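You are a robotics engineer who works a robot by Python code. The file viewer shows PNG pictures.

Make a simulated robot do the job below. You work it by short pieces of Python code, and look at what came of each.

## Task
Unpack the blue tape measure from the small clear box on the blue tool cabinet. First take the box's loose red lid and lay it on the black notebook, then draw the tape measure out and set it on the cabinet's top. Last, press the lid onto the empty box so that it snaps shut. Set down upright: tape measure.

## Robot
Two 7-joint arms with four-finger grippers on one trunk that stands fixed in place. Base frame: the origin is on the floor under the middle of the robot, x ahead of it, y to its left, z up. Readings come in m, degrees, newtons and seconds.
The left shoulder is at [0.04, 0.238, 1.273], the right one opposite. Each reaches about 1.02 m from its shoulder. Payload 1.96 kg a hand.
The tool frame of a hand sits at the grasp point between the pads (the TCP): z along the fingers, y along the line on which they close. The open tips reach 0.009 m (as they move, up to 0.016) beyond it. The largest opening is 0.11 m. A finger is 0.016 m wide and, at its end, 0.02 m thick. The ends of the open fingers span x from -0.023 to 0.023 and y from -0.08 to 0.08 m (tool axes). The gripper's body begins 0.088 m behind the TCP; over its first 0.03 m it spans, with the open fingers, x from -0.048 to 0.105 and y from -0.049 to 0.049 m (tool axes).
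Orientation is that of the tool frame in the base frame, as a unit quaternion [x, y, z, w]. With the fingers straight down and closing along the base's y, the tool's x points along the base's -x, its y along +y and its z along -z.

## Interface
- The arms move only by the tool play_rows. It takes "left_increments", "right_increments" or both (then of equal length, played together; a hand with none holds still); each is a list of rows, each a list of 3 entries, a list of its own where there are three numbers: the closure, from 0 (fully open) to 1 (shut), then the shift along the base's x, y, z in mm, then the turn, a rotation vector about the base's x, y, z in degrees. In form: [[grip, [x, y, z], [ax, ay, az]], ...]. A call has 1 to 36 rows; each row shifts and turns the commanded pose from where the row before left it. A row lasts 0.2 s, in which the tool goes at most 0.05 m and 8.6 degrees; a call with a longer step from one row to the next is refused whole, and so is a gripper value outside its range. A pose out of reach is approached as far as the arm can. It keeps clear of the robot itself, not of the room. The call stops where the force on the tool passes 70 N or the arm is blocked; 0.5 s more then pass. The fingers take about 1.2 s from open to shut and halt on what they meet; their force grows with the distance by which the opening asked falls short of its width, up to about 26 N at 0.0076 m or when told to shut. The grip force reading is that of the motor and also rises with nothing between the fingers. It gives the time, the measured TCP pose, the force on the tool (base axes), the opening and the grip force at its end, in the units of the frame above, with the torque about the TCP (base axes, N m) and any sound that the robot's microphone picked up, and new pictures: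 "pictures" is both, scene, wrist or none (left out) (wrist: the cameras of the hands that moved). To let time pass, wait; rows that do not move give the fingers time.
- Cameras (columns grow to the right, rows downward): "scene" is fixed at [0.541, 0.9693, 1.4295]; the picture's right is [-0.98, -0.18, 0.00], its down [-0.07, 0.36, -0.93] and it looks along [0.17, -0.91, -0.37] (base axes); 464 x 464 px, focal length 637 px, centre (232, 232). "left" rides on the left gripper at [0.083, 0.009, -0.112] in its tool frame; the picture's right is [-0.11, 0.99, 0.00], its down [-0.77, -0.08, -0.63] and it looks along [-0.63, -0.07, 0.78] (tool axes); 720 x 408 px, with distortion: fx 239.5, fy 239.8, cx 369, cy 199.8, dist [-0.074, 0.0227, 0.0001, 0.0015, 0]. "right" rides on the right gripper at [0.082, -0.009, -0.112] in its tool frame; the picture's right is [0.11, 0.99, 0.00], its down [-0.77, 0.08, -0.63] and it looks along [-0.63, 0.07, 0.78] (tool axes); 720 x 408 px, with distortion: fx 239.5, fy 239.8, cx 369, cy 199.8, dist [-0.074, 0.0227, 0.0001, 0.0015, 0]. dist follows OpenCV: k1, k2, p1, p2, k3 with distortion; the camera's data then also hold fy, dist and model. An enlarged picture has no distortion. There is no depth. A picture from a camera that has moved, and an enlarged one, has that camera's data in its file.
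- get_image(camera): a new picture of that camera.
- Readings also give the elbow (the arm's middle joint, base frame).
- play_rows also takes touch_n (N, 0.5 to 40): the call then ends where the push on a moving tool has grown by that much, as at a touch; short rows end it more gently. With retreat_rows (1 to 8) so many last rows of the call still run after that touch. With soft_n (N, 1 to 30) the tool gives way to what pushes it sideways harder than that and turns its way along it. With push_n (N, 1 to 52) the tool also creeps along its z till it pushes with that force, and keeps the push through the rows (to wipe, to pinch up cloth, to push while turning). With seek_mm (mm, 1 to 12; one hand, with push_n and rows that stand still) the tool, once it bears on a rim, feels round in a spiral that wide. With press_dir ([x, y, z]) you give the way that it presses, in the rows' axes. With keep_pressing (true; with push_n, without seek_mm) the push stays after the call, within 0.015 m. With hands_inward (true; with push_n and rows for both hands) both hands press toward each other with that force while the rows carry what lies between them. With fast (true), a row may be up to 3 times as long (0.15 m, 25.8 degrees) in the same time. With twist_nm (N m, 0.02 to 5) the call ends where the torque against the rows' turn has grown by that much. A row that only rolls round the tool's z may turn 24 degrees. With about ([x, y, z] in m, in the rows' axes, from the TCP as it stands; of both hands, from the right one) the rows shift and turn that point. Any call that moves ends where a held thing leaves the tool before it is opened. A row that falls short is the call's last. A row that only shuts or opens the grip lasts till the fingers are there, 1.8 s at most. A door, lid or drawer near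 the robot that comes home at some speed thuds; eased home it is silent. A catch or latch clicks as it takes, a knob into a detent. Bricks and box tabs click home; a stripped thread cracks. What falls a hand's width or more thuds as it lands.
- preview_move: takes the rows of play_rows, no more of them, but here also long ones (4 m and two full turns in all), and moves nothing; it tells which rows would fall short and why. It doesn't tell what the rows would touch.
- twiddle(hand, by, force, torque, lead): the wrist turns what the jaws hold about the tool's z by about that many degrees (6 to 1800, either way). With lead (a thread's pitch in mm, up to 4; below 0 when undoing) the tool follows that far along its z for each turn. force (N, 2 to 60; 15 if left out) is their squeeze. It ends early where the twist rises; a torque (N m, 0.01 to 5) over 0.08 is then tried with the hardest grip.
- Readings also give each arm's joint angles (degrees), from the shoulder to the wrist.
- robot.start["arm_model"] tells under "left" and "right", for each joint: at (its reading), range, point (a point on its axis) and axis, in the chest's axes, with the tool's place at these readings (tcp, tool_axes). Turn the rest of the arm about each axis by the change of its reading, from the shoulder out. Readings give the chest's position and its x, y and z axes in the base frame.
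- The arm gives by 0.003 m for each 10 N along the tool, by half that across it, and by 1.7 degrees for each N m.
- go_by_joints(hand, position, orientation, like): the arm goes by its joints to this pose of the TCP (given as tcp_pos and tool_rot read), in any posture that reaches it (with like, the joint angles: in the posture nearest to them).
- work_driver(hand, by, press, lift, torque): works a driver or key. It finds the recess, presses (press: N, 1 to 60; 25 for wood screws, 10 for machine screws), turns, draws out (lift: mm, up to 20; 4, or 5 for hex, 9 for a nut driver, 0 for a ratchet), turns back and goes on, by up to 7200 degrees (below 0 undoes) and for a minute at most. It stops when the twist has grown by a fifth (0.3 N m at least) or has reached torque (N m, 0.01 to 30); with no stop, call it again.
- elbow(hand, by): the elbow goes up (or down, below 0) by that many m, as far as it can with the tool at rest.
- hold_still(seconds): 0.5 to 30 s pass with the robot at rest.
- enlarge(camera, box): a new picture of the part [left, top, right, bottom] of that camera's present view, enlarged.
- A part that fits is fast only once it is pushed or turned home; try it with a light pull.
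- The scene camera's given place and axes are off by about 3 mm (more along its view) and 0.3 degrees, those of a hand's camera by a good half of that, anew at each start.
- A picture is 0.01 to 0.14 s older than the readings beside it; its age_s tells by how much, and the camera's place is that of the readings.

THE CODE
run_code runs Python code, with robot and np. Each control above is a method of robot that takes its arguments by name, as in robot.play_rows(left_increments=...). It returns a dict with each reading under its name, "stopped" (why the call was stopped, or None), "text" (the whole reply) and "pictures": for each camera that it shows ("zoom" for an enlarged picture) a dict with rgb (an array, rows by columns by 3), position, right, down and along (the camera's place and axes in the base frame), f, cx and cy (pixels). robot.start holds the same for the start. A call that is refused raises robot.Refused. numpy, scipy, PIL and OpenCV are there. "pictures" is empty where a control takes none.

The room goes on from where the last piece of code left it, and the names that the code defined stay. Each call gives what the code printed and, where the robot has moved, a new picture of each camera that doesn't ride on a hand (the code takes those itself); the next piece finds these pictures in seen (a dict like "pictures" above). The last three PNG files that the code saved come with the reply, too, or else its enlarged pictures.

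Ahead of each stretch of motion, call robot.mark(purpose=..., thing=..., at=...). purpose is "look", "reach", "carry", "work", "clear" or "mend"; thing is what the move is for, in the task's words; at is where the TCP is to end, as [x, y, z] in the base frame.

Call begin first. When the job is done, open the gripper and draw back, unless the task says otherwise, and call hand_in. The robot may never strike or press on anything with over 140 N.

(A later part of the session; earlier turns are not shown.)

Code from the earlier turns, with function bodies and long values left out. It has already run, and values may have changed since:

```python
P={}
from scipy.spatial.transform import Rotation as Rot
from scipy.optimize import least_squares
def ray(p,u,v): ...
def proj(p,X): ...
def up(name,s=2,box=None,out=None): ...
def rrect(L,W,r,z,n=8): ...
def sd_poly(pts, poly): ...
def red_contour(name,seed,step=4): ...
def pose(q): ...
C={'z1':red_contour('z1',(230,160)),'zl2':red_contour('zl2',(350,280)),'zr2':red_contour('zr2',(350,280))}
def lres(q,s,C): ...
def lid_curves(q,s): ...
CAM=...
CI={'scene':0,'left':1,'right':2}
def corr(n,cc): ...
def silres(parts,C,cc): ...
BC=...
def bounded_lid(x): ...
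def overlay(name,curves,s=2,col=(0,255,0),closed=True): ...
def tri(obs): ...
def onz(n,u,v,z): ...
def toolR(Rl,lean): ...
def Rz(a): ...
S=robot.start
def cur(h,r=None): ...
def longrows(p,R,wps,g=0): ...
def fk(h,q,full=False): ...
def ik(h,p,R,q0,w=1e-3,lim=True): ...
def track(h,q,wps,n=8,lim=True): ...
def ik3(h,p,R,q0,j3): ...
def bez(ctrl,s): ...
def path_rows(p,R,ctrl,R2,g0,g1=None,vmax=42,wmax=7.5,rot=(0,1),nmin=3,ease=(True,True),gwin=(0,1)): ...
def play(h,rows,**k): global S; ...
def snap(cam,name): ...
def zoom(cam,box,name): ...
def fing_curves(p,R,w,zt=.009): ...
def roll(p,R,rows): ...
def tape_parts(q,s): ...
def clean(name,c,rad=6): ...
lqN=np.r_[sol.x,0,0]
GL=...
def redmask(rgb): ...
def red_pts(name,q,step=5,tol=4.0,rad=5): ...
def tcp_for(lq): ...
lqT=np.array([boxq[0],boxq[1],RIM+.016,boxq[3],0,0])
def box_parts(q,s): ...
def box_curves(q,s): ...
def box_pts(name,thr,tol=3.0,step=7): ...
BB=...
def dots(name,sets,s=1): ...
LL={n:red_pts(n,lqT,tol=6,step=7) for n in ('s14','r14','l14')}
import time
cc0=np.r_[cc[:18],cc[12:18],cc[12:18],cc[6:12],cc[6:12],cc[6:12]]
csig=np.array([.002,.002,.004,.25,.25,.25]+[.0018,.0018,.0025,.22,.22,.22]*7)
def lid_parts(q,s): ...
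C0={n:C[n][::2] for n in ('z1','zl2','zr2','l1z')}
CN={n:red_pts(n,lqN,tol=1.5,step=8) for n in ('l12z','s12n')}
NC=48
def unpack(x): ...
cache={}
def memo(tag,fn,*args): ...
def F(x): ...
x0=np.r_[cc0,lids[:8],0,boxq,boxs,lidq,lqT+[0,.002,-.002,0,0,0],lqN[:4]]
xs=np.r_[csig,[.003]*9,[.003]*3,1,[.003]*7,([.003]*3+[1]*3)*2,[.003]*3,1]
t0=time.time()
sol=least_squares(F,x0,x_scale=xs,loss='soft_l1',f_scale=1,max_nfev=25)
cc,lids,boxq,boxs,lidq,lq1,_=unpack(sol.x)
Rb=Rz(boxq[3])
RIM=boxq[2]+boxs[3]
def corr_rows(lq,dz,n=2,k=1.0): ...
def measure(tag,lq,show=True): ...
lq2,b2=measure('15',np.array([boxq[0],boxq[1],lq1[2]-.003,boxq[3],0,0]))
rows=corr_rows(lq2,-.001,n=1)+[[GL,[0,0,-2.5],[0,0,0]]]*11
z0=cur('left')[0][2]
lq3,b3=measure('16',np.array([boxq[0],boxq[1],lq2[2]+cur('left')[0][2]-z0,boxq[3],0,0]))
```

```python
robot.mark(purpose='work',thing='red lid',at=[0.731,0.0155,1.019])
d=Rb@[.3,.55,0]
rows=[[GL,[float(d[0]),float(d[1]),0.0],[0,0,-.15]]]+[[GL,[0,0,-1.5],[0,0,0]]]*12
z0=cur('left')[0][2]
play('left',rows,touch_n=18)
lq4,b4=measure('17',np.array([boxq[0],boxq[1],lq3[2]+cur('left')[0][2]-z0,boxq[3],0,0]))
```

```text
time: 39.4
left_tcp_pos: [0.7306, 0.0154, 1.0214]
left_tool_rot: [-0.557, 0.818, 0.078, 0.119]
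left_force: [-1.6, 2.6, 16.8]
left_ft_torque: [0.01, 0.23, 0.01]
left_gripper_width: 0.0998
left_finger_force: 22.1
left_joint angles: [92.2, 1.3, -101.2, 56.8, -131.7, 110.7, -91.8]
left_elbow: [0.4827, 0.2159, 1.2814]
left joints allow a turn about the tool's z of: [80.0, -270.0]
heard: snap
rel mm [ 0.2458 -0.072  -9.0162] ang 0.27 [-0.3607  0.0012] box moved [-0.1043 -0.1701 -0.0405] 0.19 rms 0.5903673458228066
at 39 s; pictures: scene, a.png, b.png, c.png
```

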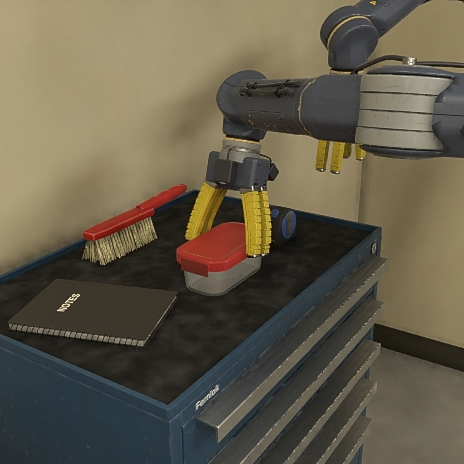

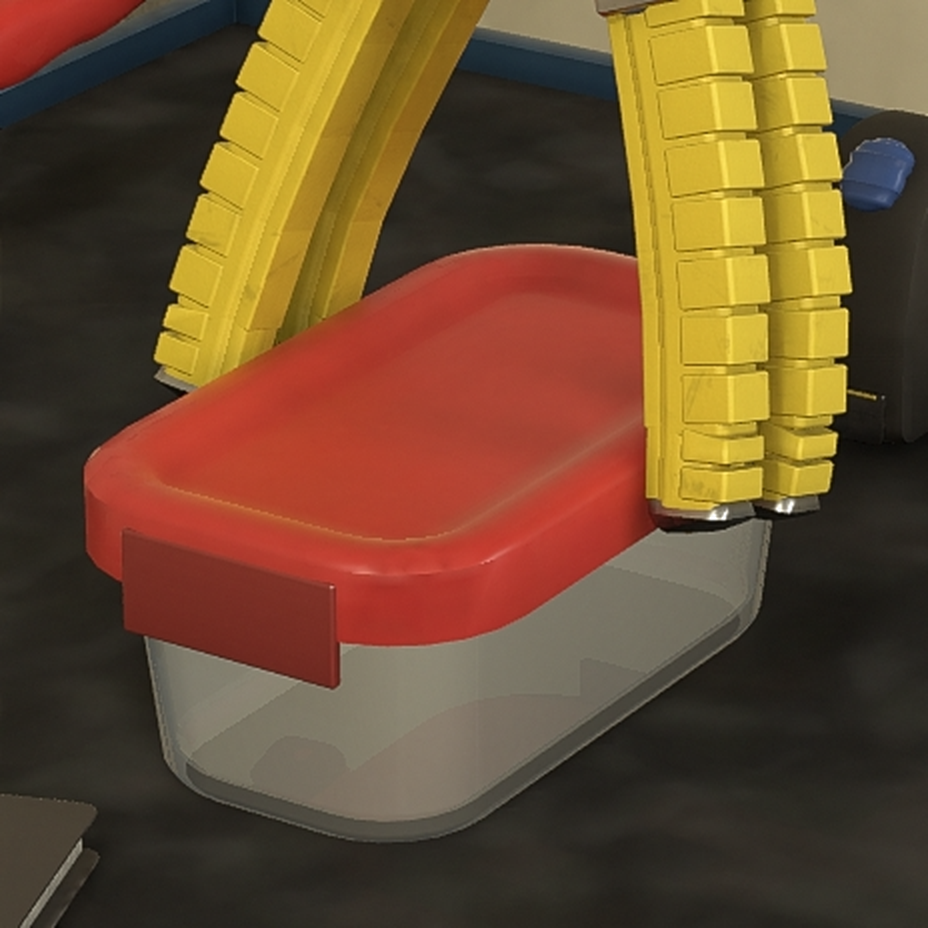

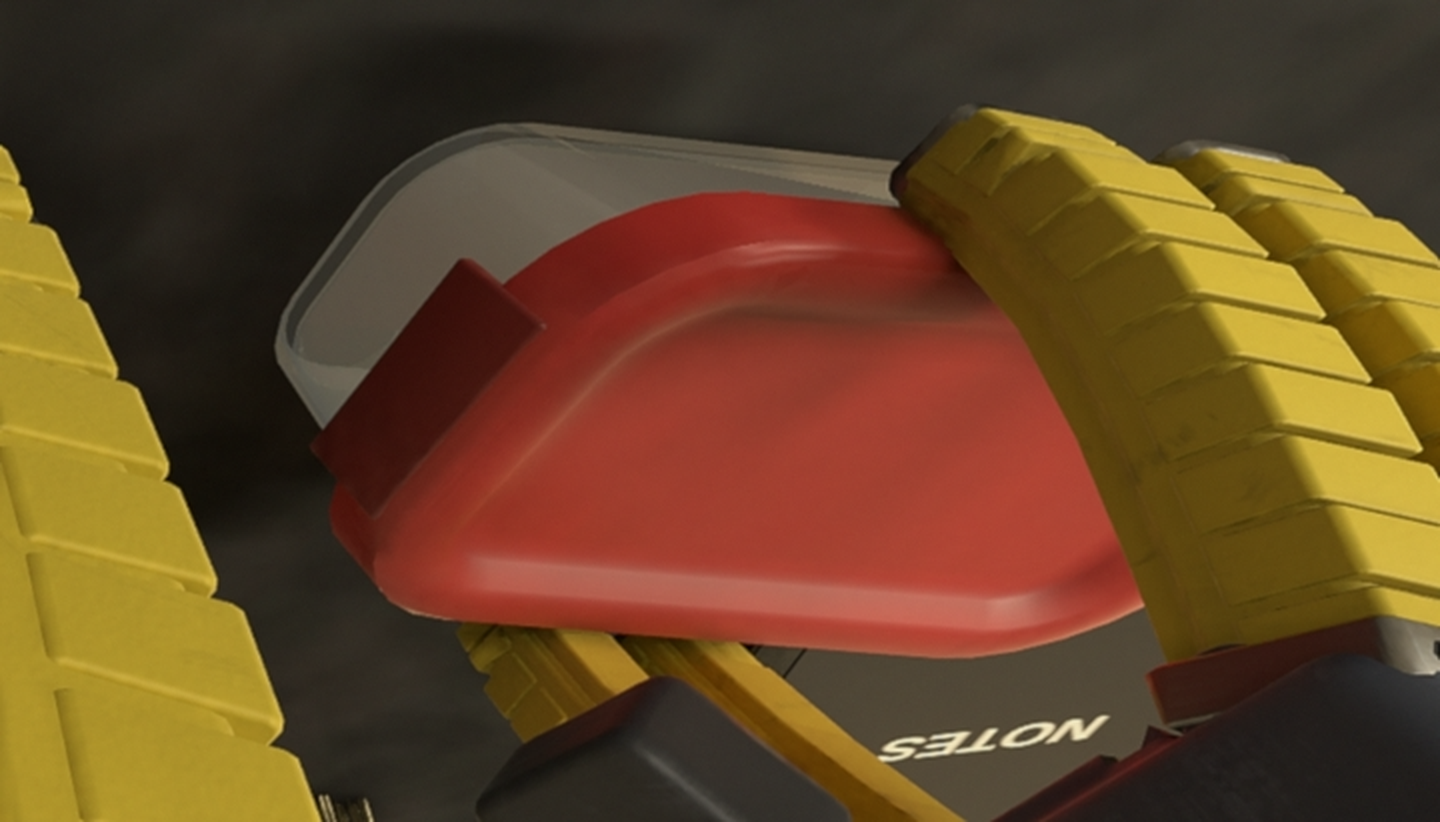

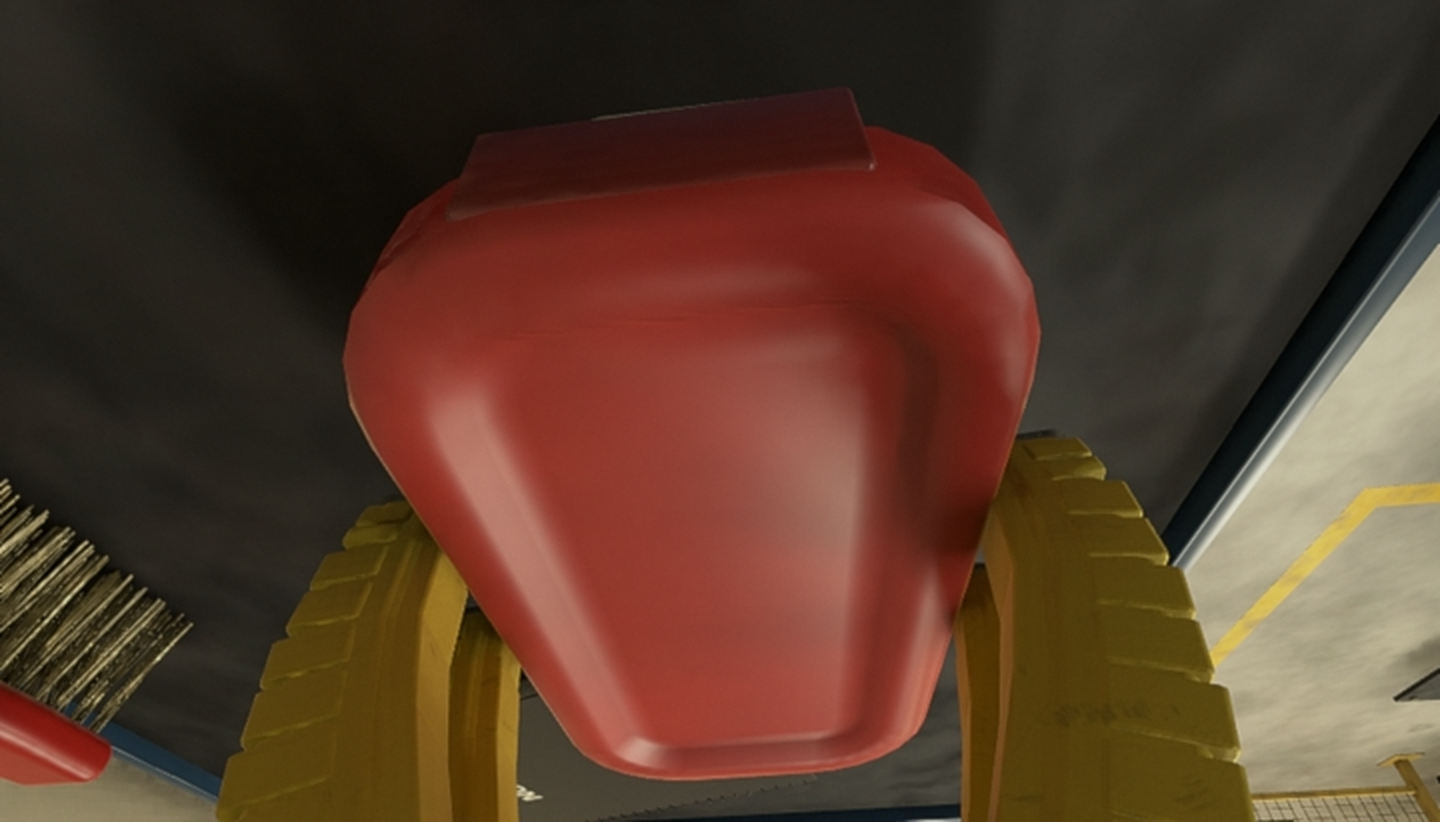

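```python
play('left',[[GL,[0,0,-1.5],[0,0,0]]]*3)
lq5,b5=measure('18',lq4,show=False)
if S['stopped'] is None:
    z0=cur('left')[0][2]
    robot.mark(purpose='work',thing='red lid',at=[0.731,0.0155,1.0255])
    play('left',[[GL,[0,0,dz],[0,0,0]] for dz in (4,5,4,2,1.5)])
    dz=cur('left')[0][2]-z0
    bq_keep=boxq.copy();boxq=boxq+[0,0,dz,0]
    lq6,b6=measure('19',lq5+[0,0,dz,0,0,0]);boxq=bq_keep
    print('hand rose',dz,'box rose',b6[2]-boxq[2])
    overlay('s19',box_curves(boxq,boxs)[:1]).save('a.png')
```

```text
time: 40.3
left_tcp_pos: [0.7305, 0.0154, 1.0177]
left_tool_rot: [-0.557, 0.818, 0.077, 0.119]
left_force: [-1.7, 2.7, 21.2]
left_ft_torque: [-0.06, 0.17, -0.1]
left_gripper_width: 0.0998
left_finger_force: 22.4
left_joint angles: [91.9, 1.3, -101.1, 56.7, -131.7, 110.3, -91.6]
left_elbow: [0.4824, 0.214, 1.2828]
left joints allow a turn about the tool's z of: [80.0, -270.0]
rel mm [ 0.3318 -0.1    -9.0153] ang 0.35 [-0.3964  0.0731] box moved [-0.3465 -0.3525 -0.1499] 0.15 rms 0.4905560310451307
time: 41.6
left_tcp_pos: [0.7302, 0.016, 1.0263]
left_tool_rot: [-0.556, 0.818, 0.078, 0.12]
left_force: [0.1, 1.2, -1.3]
left_ft_torque: [-0.02, 0.05, 0.01]
left_gripper_width: 0.0999
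left_finger_force: 22.5
left_joint angles: [92.7, 1.4, -101.4, 57.2, -131.3, 110.8, -91.7]
left_elbow: [0.4811, 0.2136, 1.2873]
left joints allow a turn about the tool's z of: [80.0, -280.0]
rel mm [ 0.6042 -0.0612 -8.9451] ang 0.43 [-0.3223  0.0574] box moved [ 0.389   0.0448 -2.6395] 0.25 rms 0.4790549076568416
hand rose 0.008599999999999941 box rose 0.005960546015589596
at 42 s; pictures: scene, b.png, c.png, a.png
```

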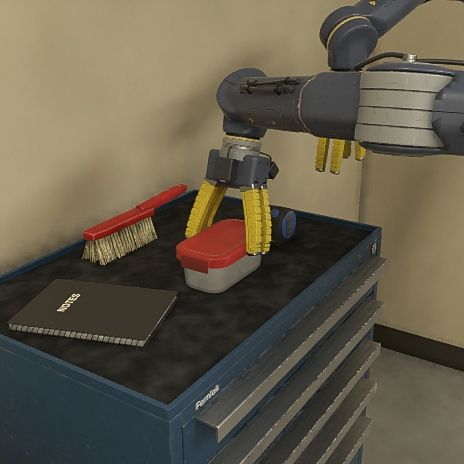

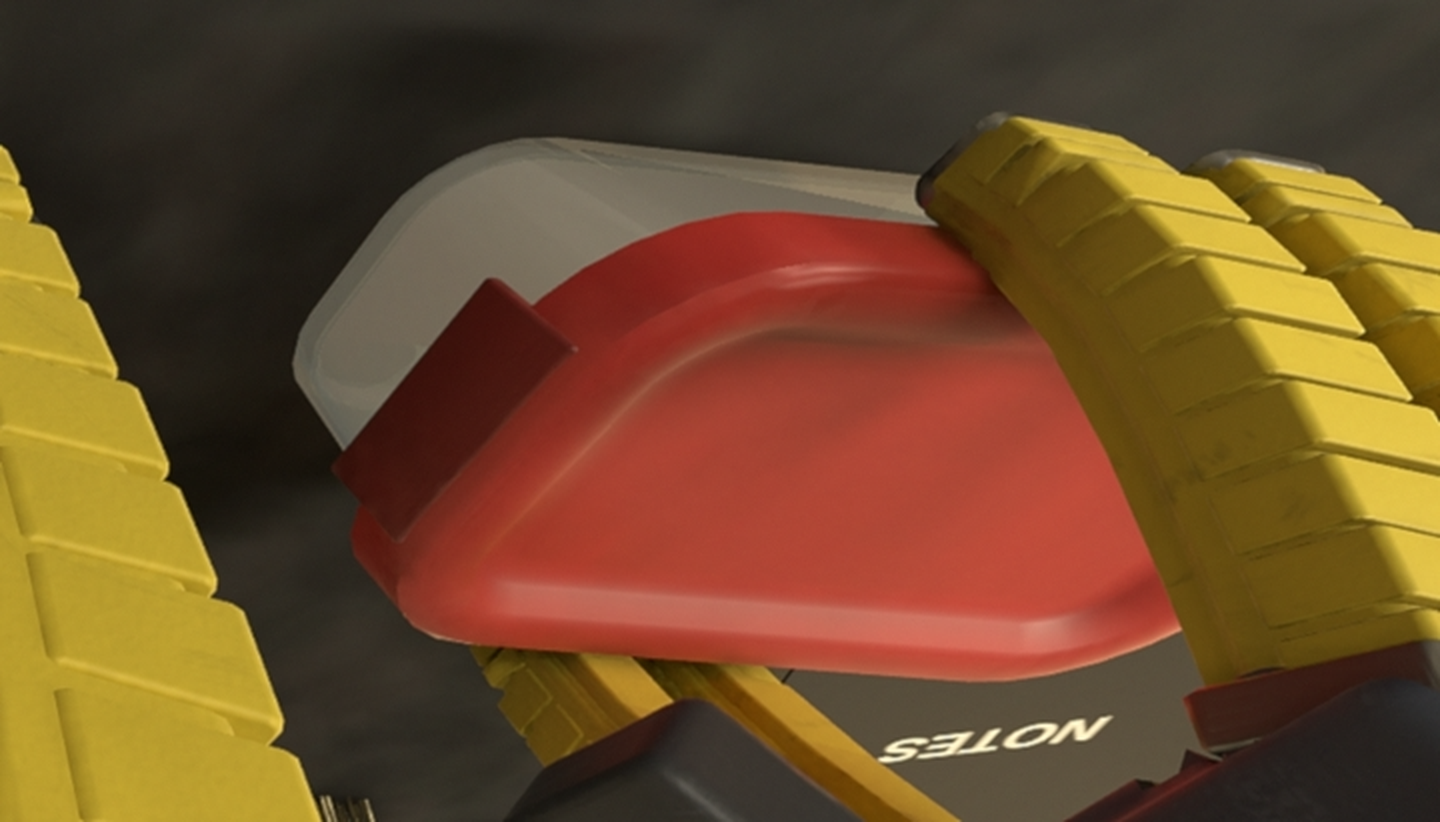

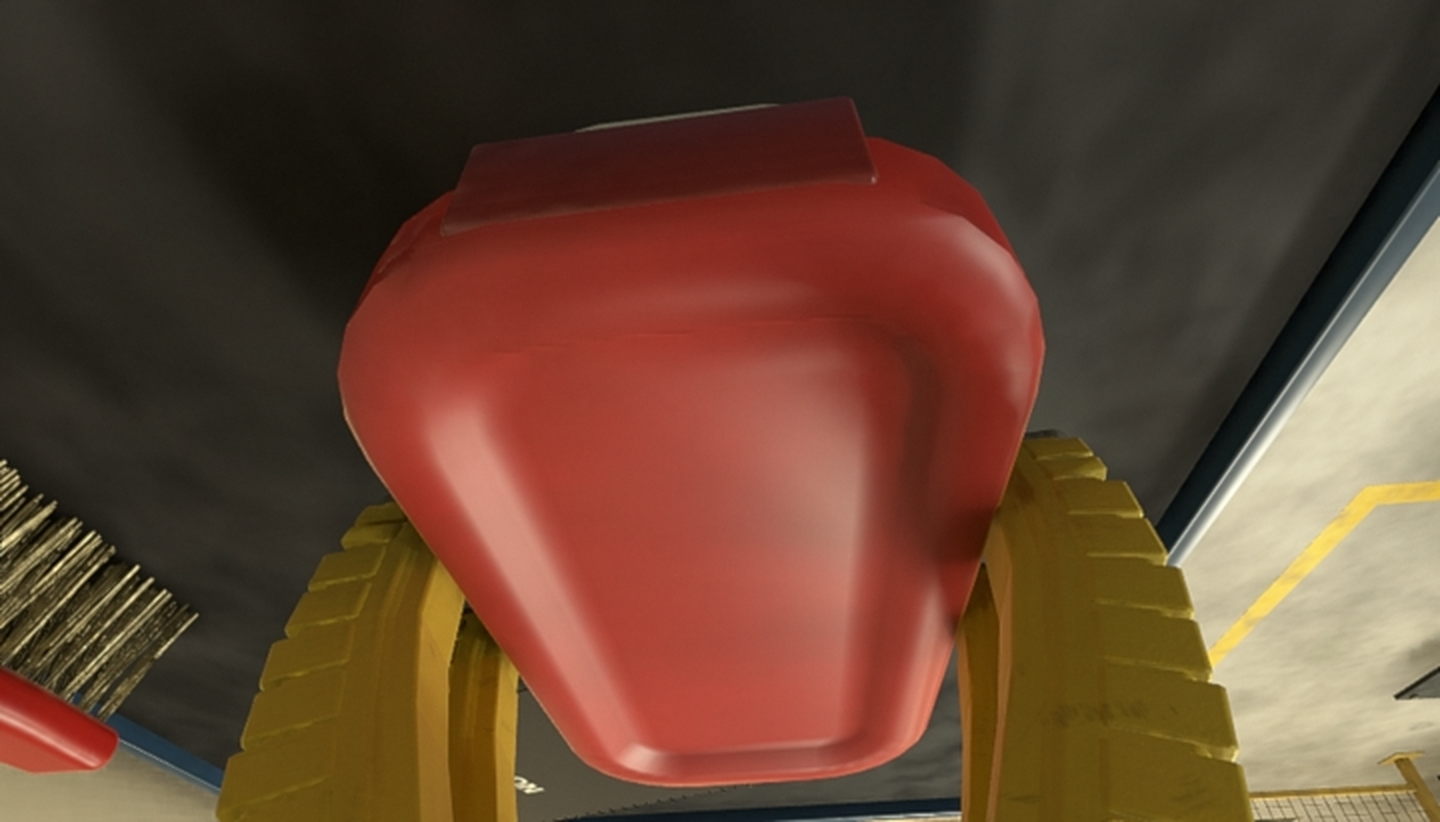

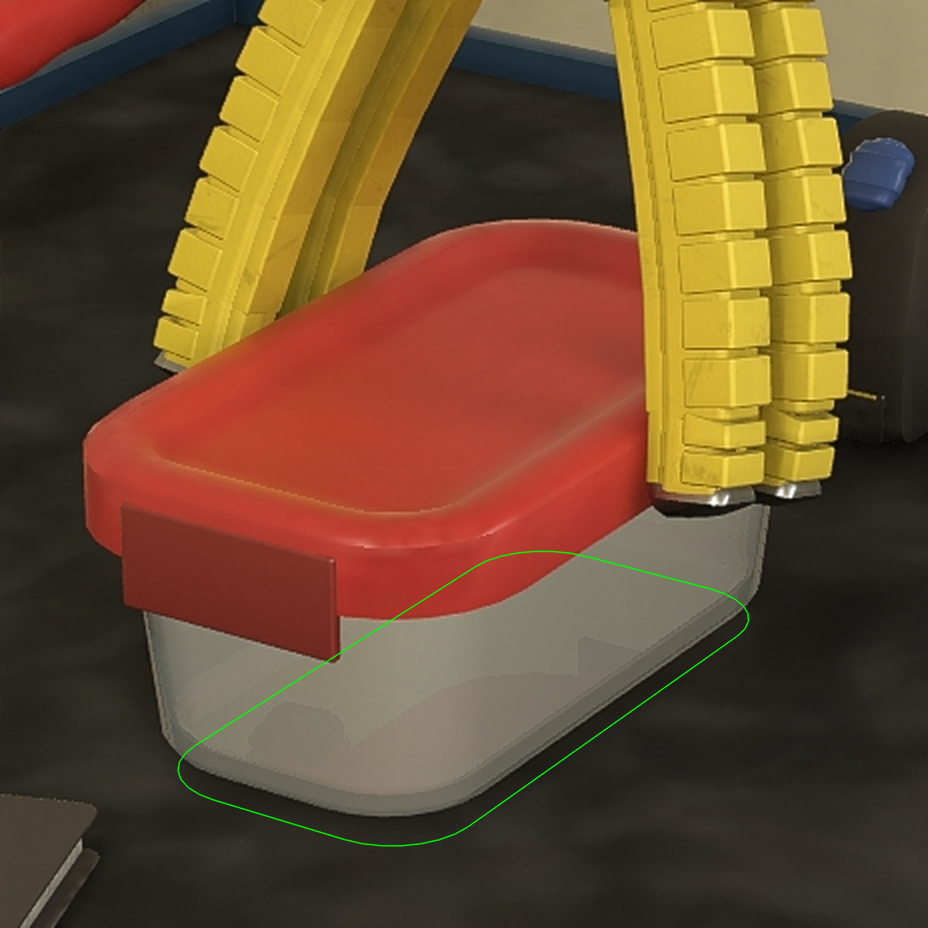

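```python
robot.mark(purpose='carry',thing='small clear box',at=[0.7302,0.016,1.020])
play('left',[[GL,[0,0,dz],[0,0,0]] for dz in (-2.5,-2.5,-1.7)])
p,R=cur('left')
tgt=np.array([.665,.075,1.17]);mid=p+[0,0,.04]
rows=[[0,[0,0,0],[0,0,0]]]*2+path_rows(p,R,[mid],R,0,vmax=25,ease=(True,False))+path_rows(mid,R,[mid+[0,0,.07],tgt],R,0,vmax=38,ease=(False,True))
pv=robot.preview_move(left_increments=rows);print(len(rows),pv['text'])
if pv['text'].startswith('every'):
    robot.mark(purpose='clear',thing='red lid',at=[float(v) for v in tgt])
    play('left',rows)
zoom('scene',[160,180,310,330],'s20');up('s20',2,out='a.png')
zoom('right',[520,140,720,280],'r20');CAM['r20']='R14';up('r20',2,out='b.png')
snap('left','l20');up('l20',2,out='c.png')
L={n:red_pts(n,lq5,tol=3) for n in ('s20','r20')}
s=least_squares(lambda q:silres(lid_parts(q,lids),L,cc),lq5,x_scale=[.003]*3+[1]*3,loss='soft_l1',f_scale=.7)
print(s.x,lq5)
```

```text
time: 42.5
left_tcp_pos: [0.7315, 0.0164, 1.0198]
left_tool_rot: [-0.557, 0.818, 0.078, 0.12]
left_force: [0.3, 0.2, 0.2]
left_ft_torque: [-0.04, 0.04, 0.0]
left_gripper_width: 0.0999
left_finger_force: 22.1
left_joint angles: [92.2, 1.3, -101.5, 56.9, -131.3, 110.2, -91.5]
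left_elbow: [0.4838, 0.2132, 1.2838]
left joints allow a turn about the tool's z of: [80.0, -270.0]
11 every row is in reach
time: 45.5
left_tcp_pos: [0.6639, 0.0751, 1.1691]
left_tool_rot: [-0.554, 0.82, 0.077, 0.119]
left_force: [0.1, -0.2, -0.2]
left_ft_torque: [0.02, -0.01, 0.01]
left_gripper_width: 0.1101
left_finger_force: 0.1
left_joint angles: [106.7, 13.7, -99.8, 79.7, -127.2, 121.7, -90.2]
left_elbow: [0.4597, 0.3117, 1.3953]
left joints allow a turn about the tool's z of: [90.0, -280.0]
[ 0.7344  0.026   1.012  67.9506 -0.0601 -0.0486] [ 0.7346  0.0252  1.0115 68.3556 -0.3964  0.0731]
at 46 s; pictures: scene, a.png, b.png, c.png
```

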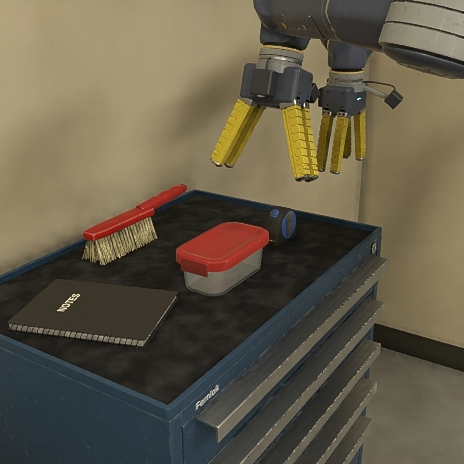

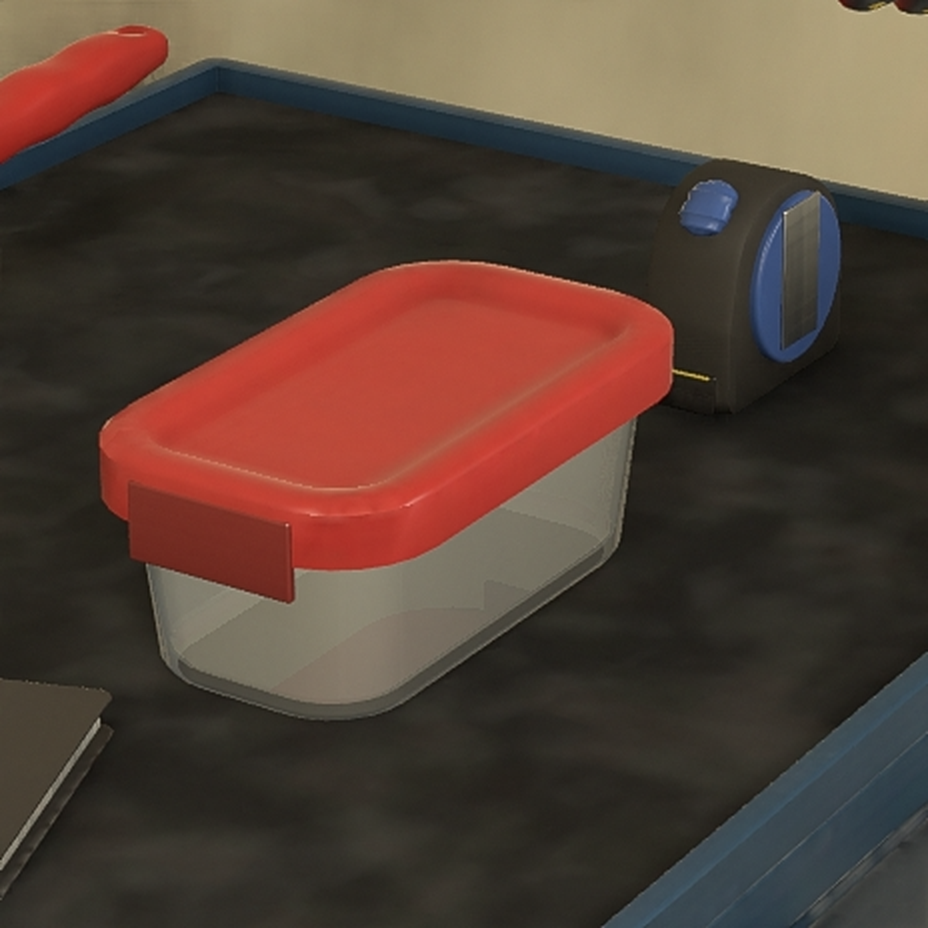

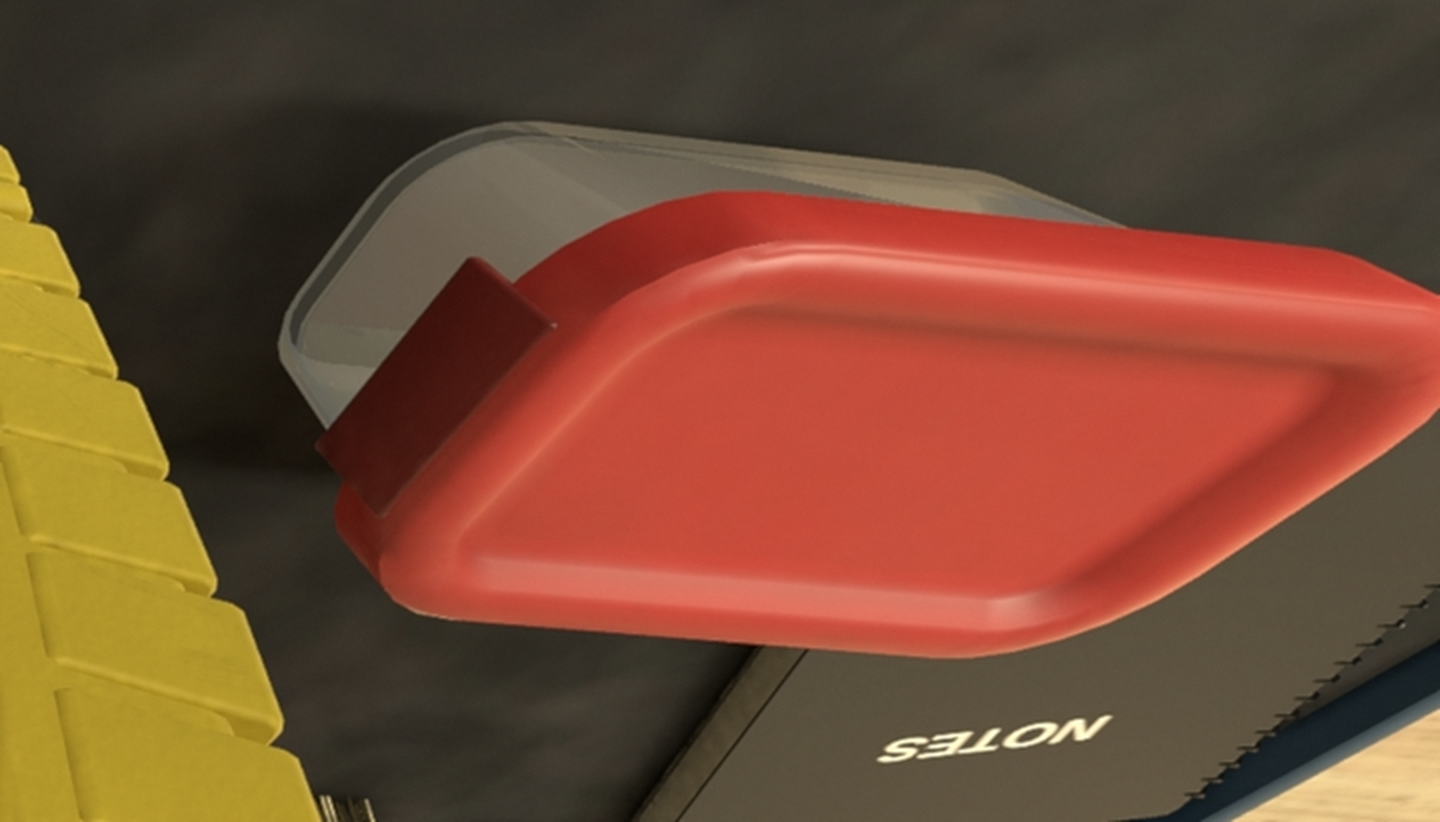

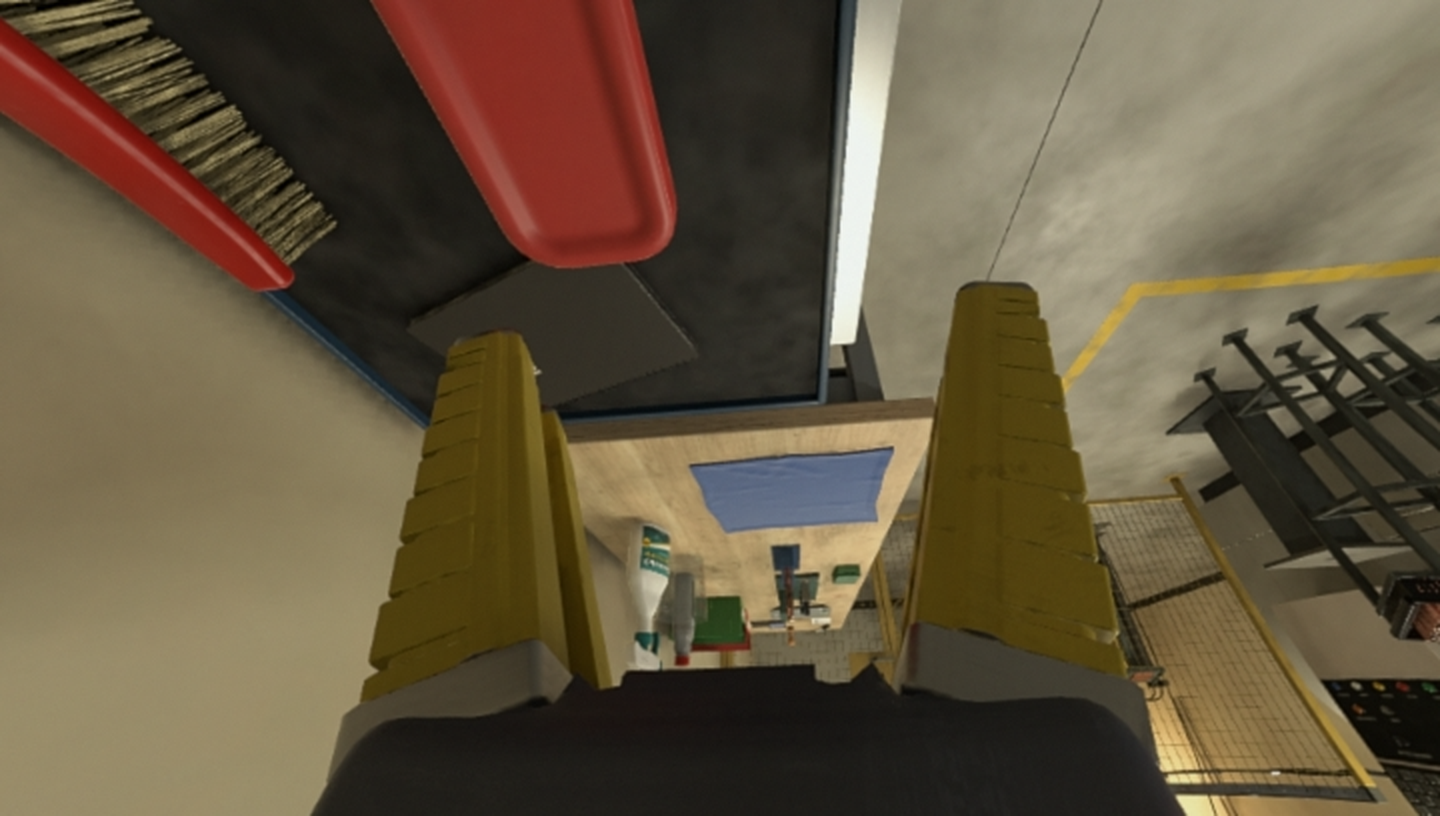

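Request:
hand_in()

```text
Handed in.
```

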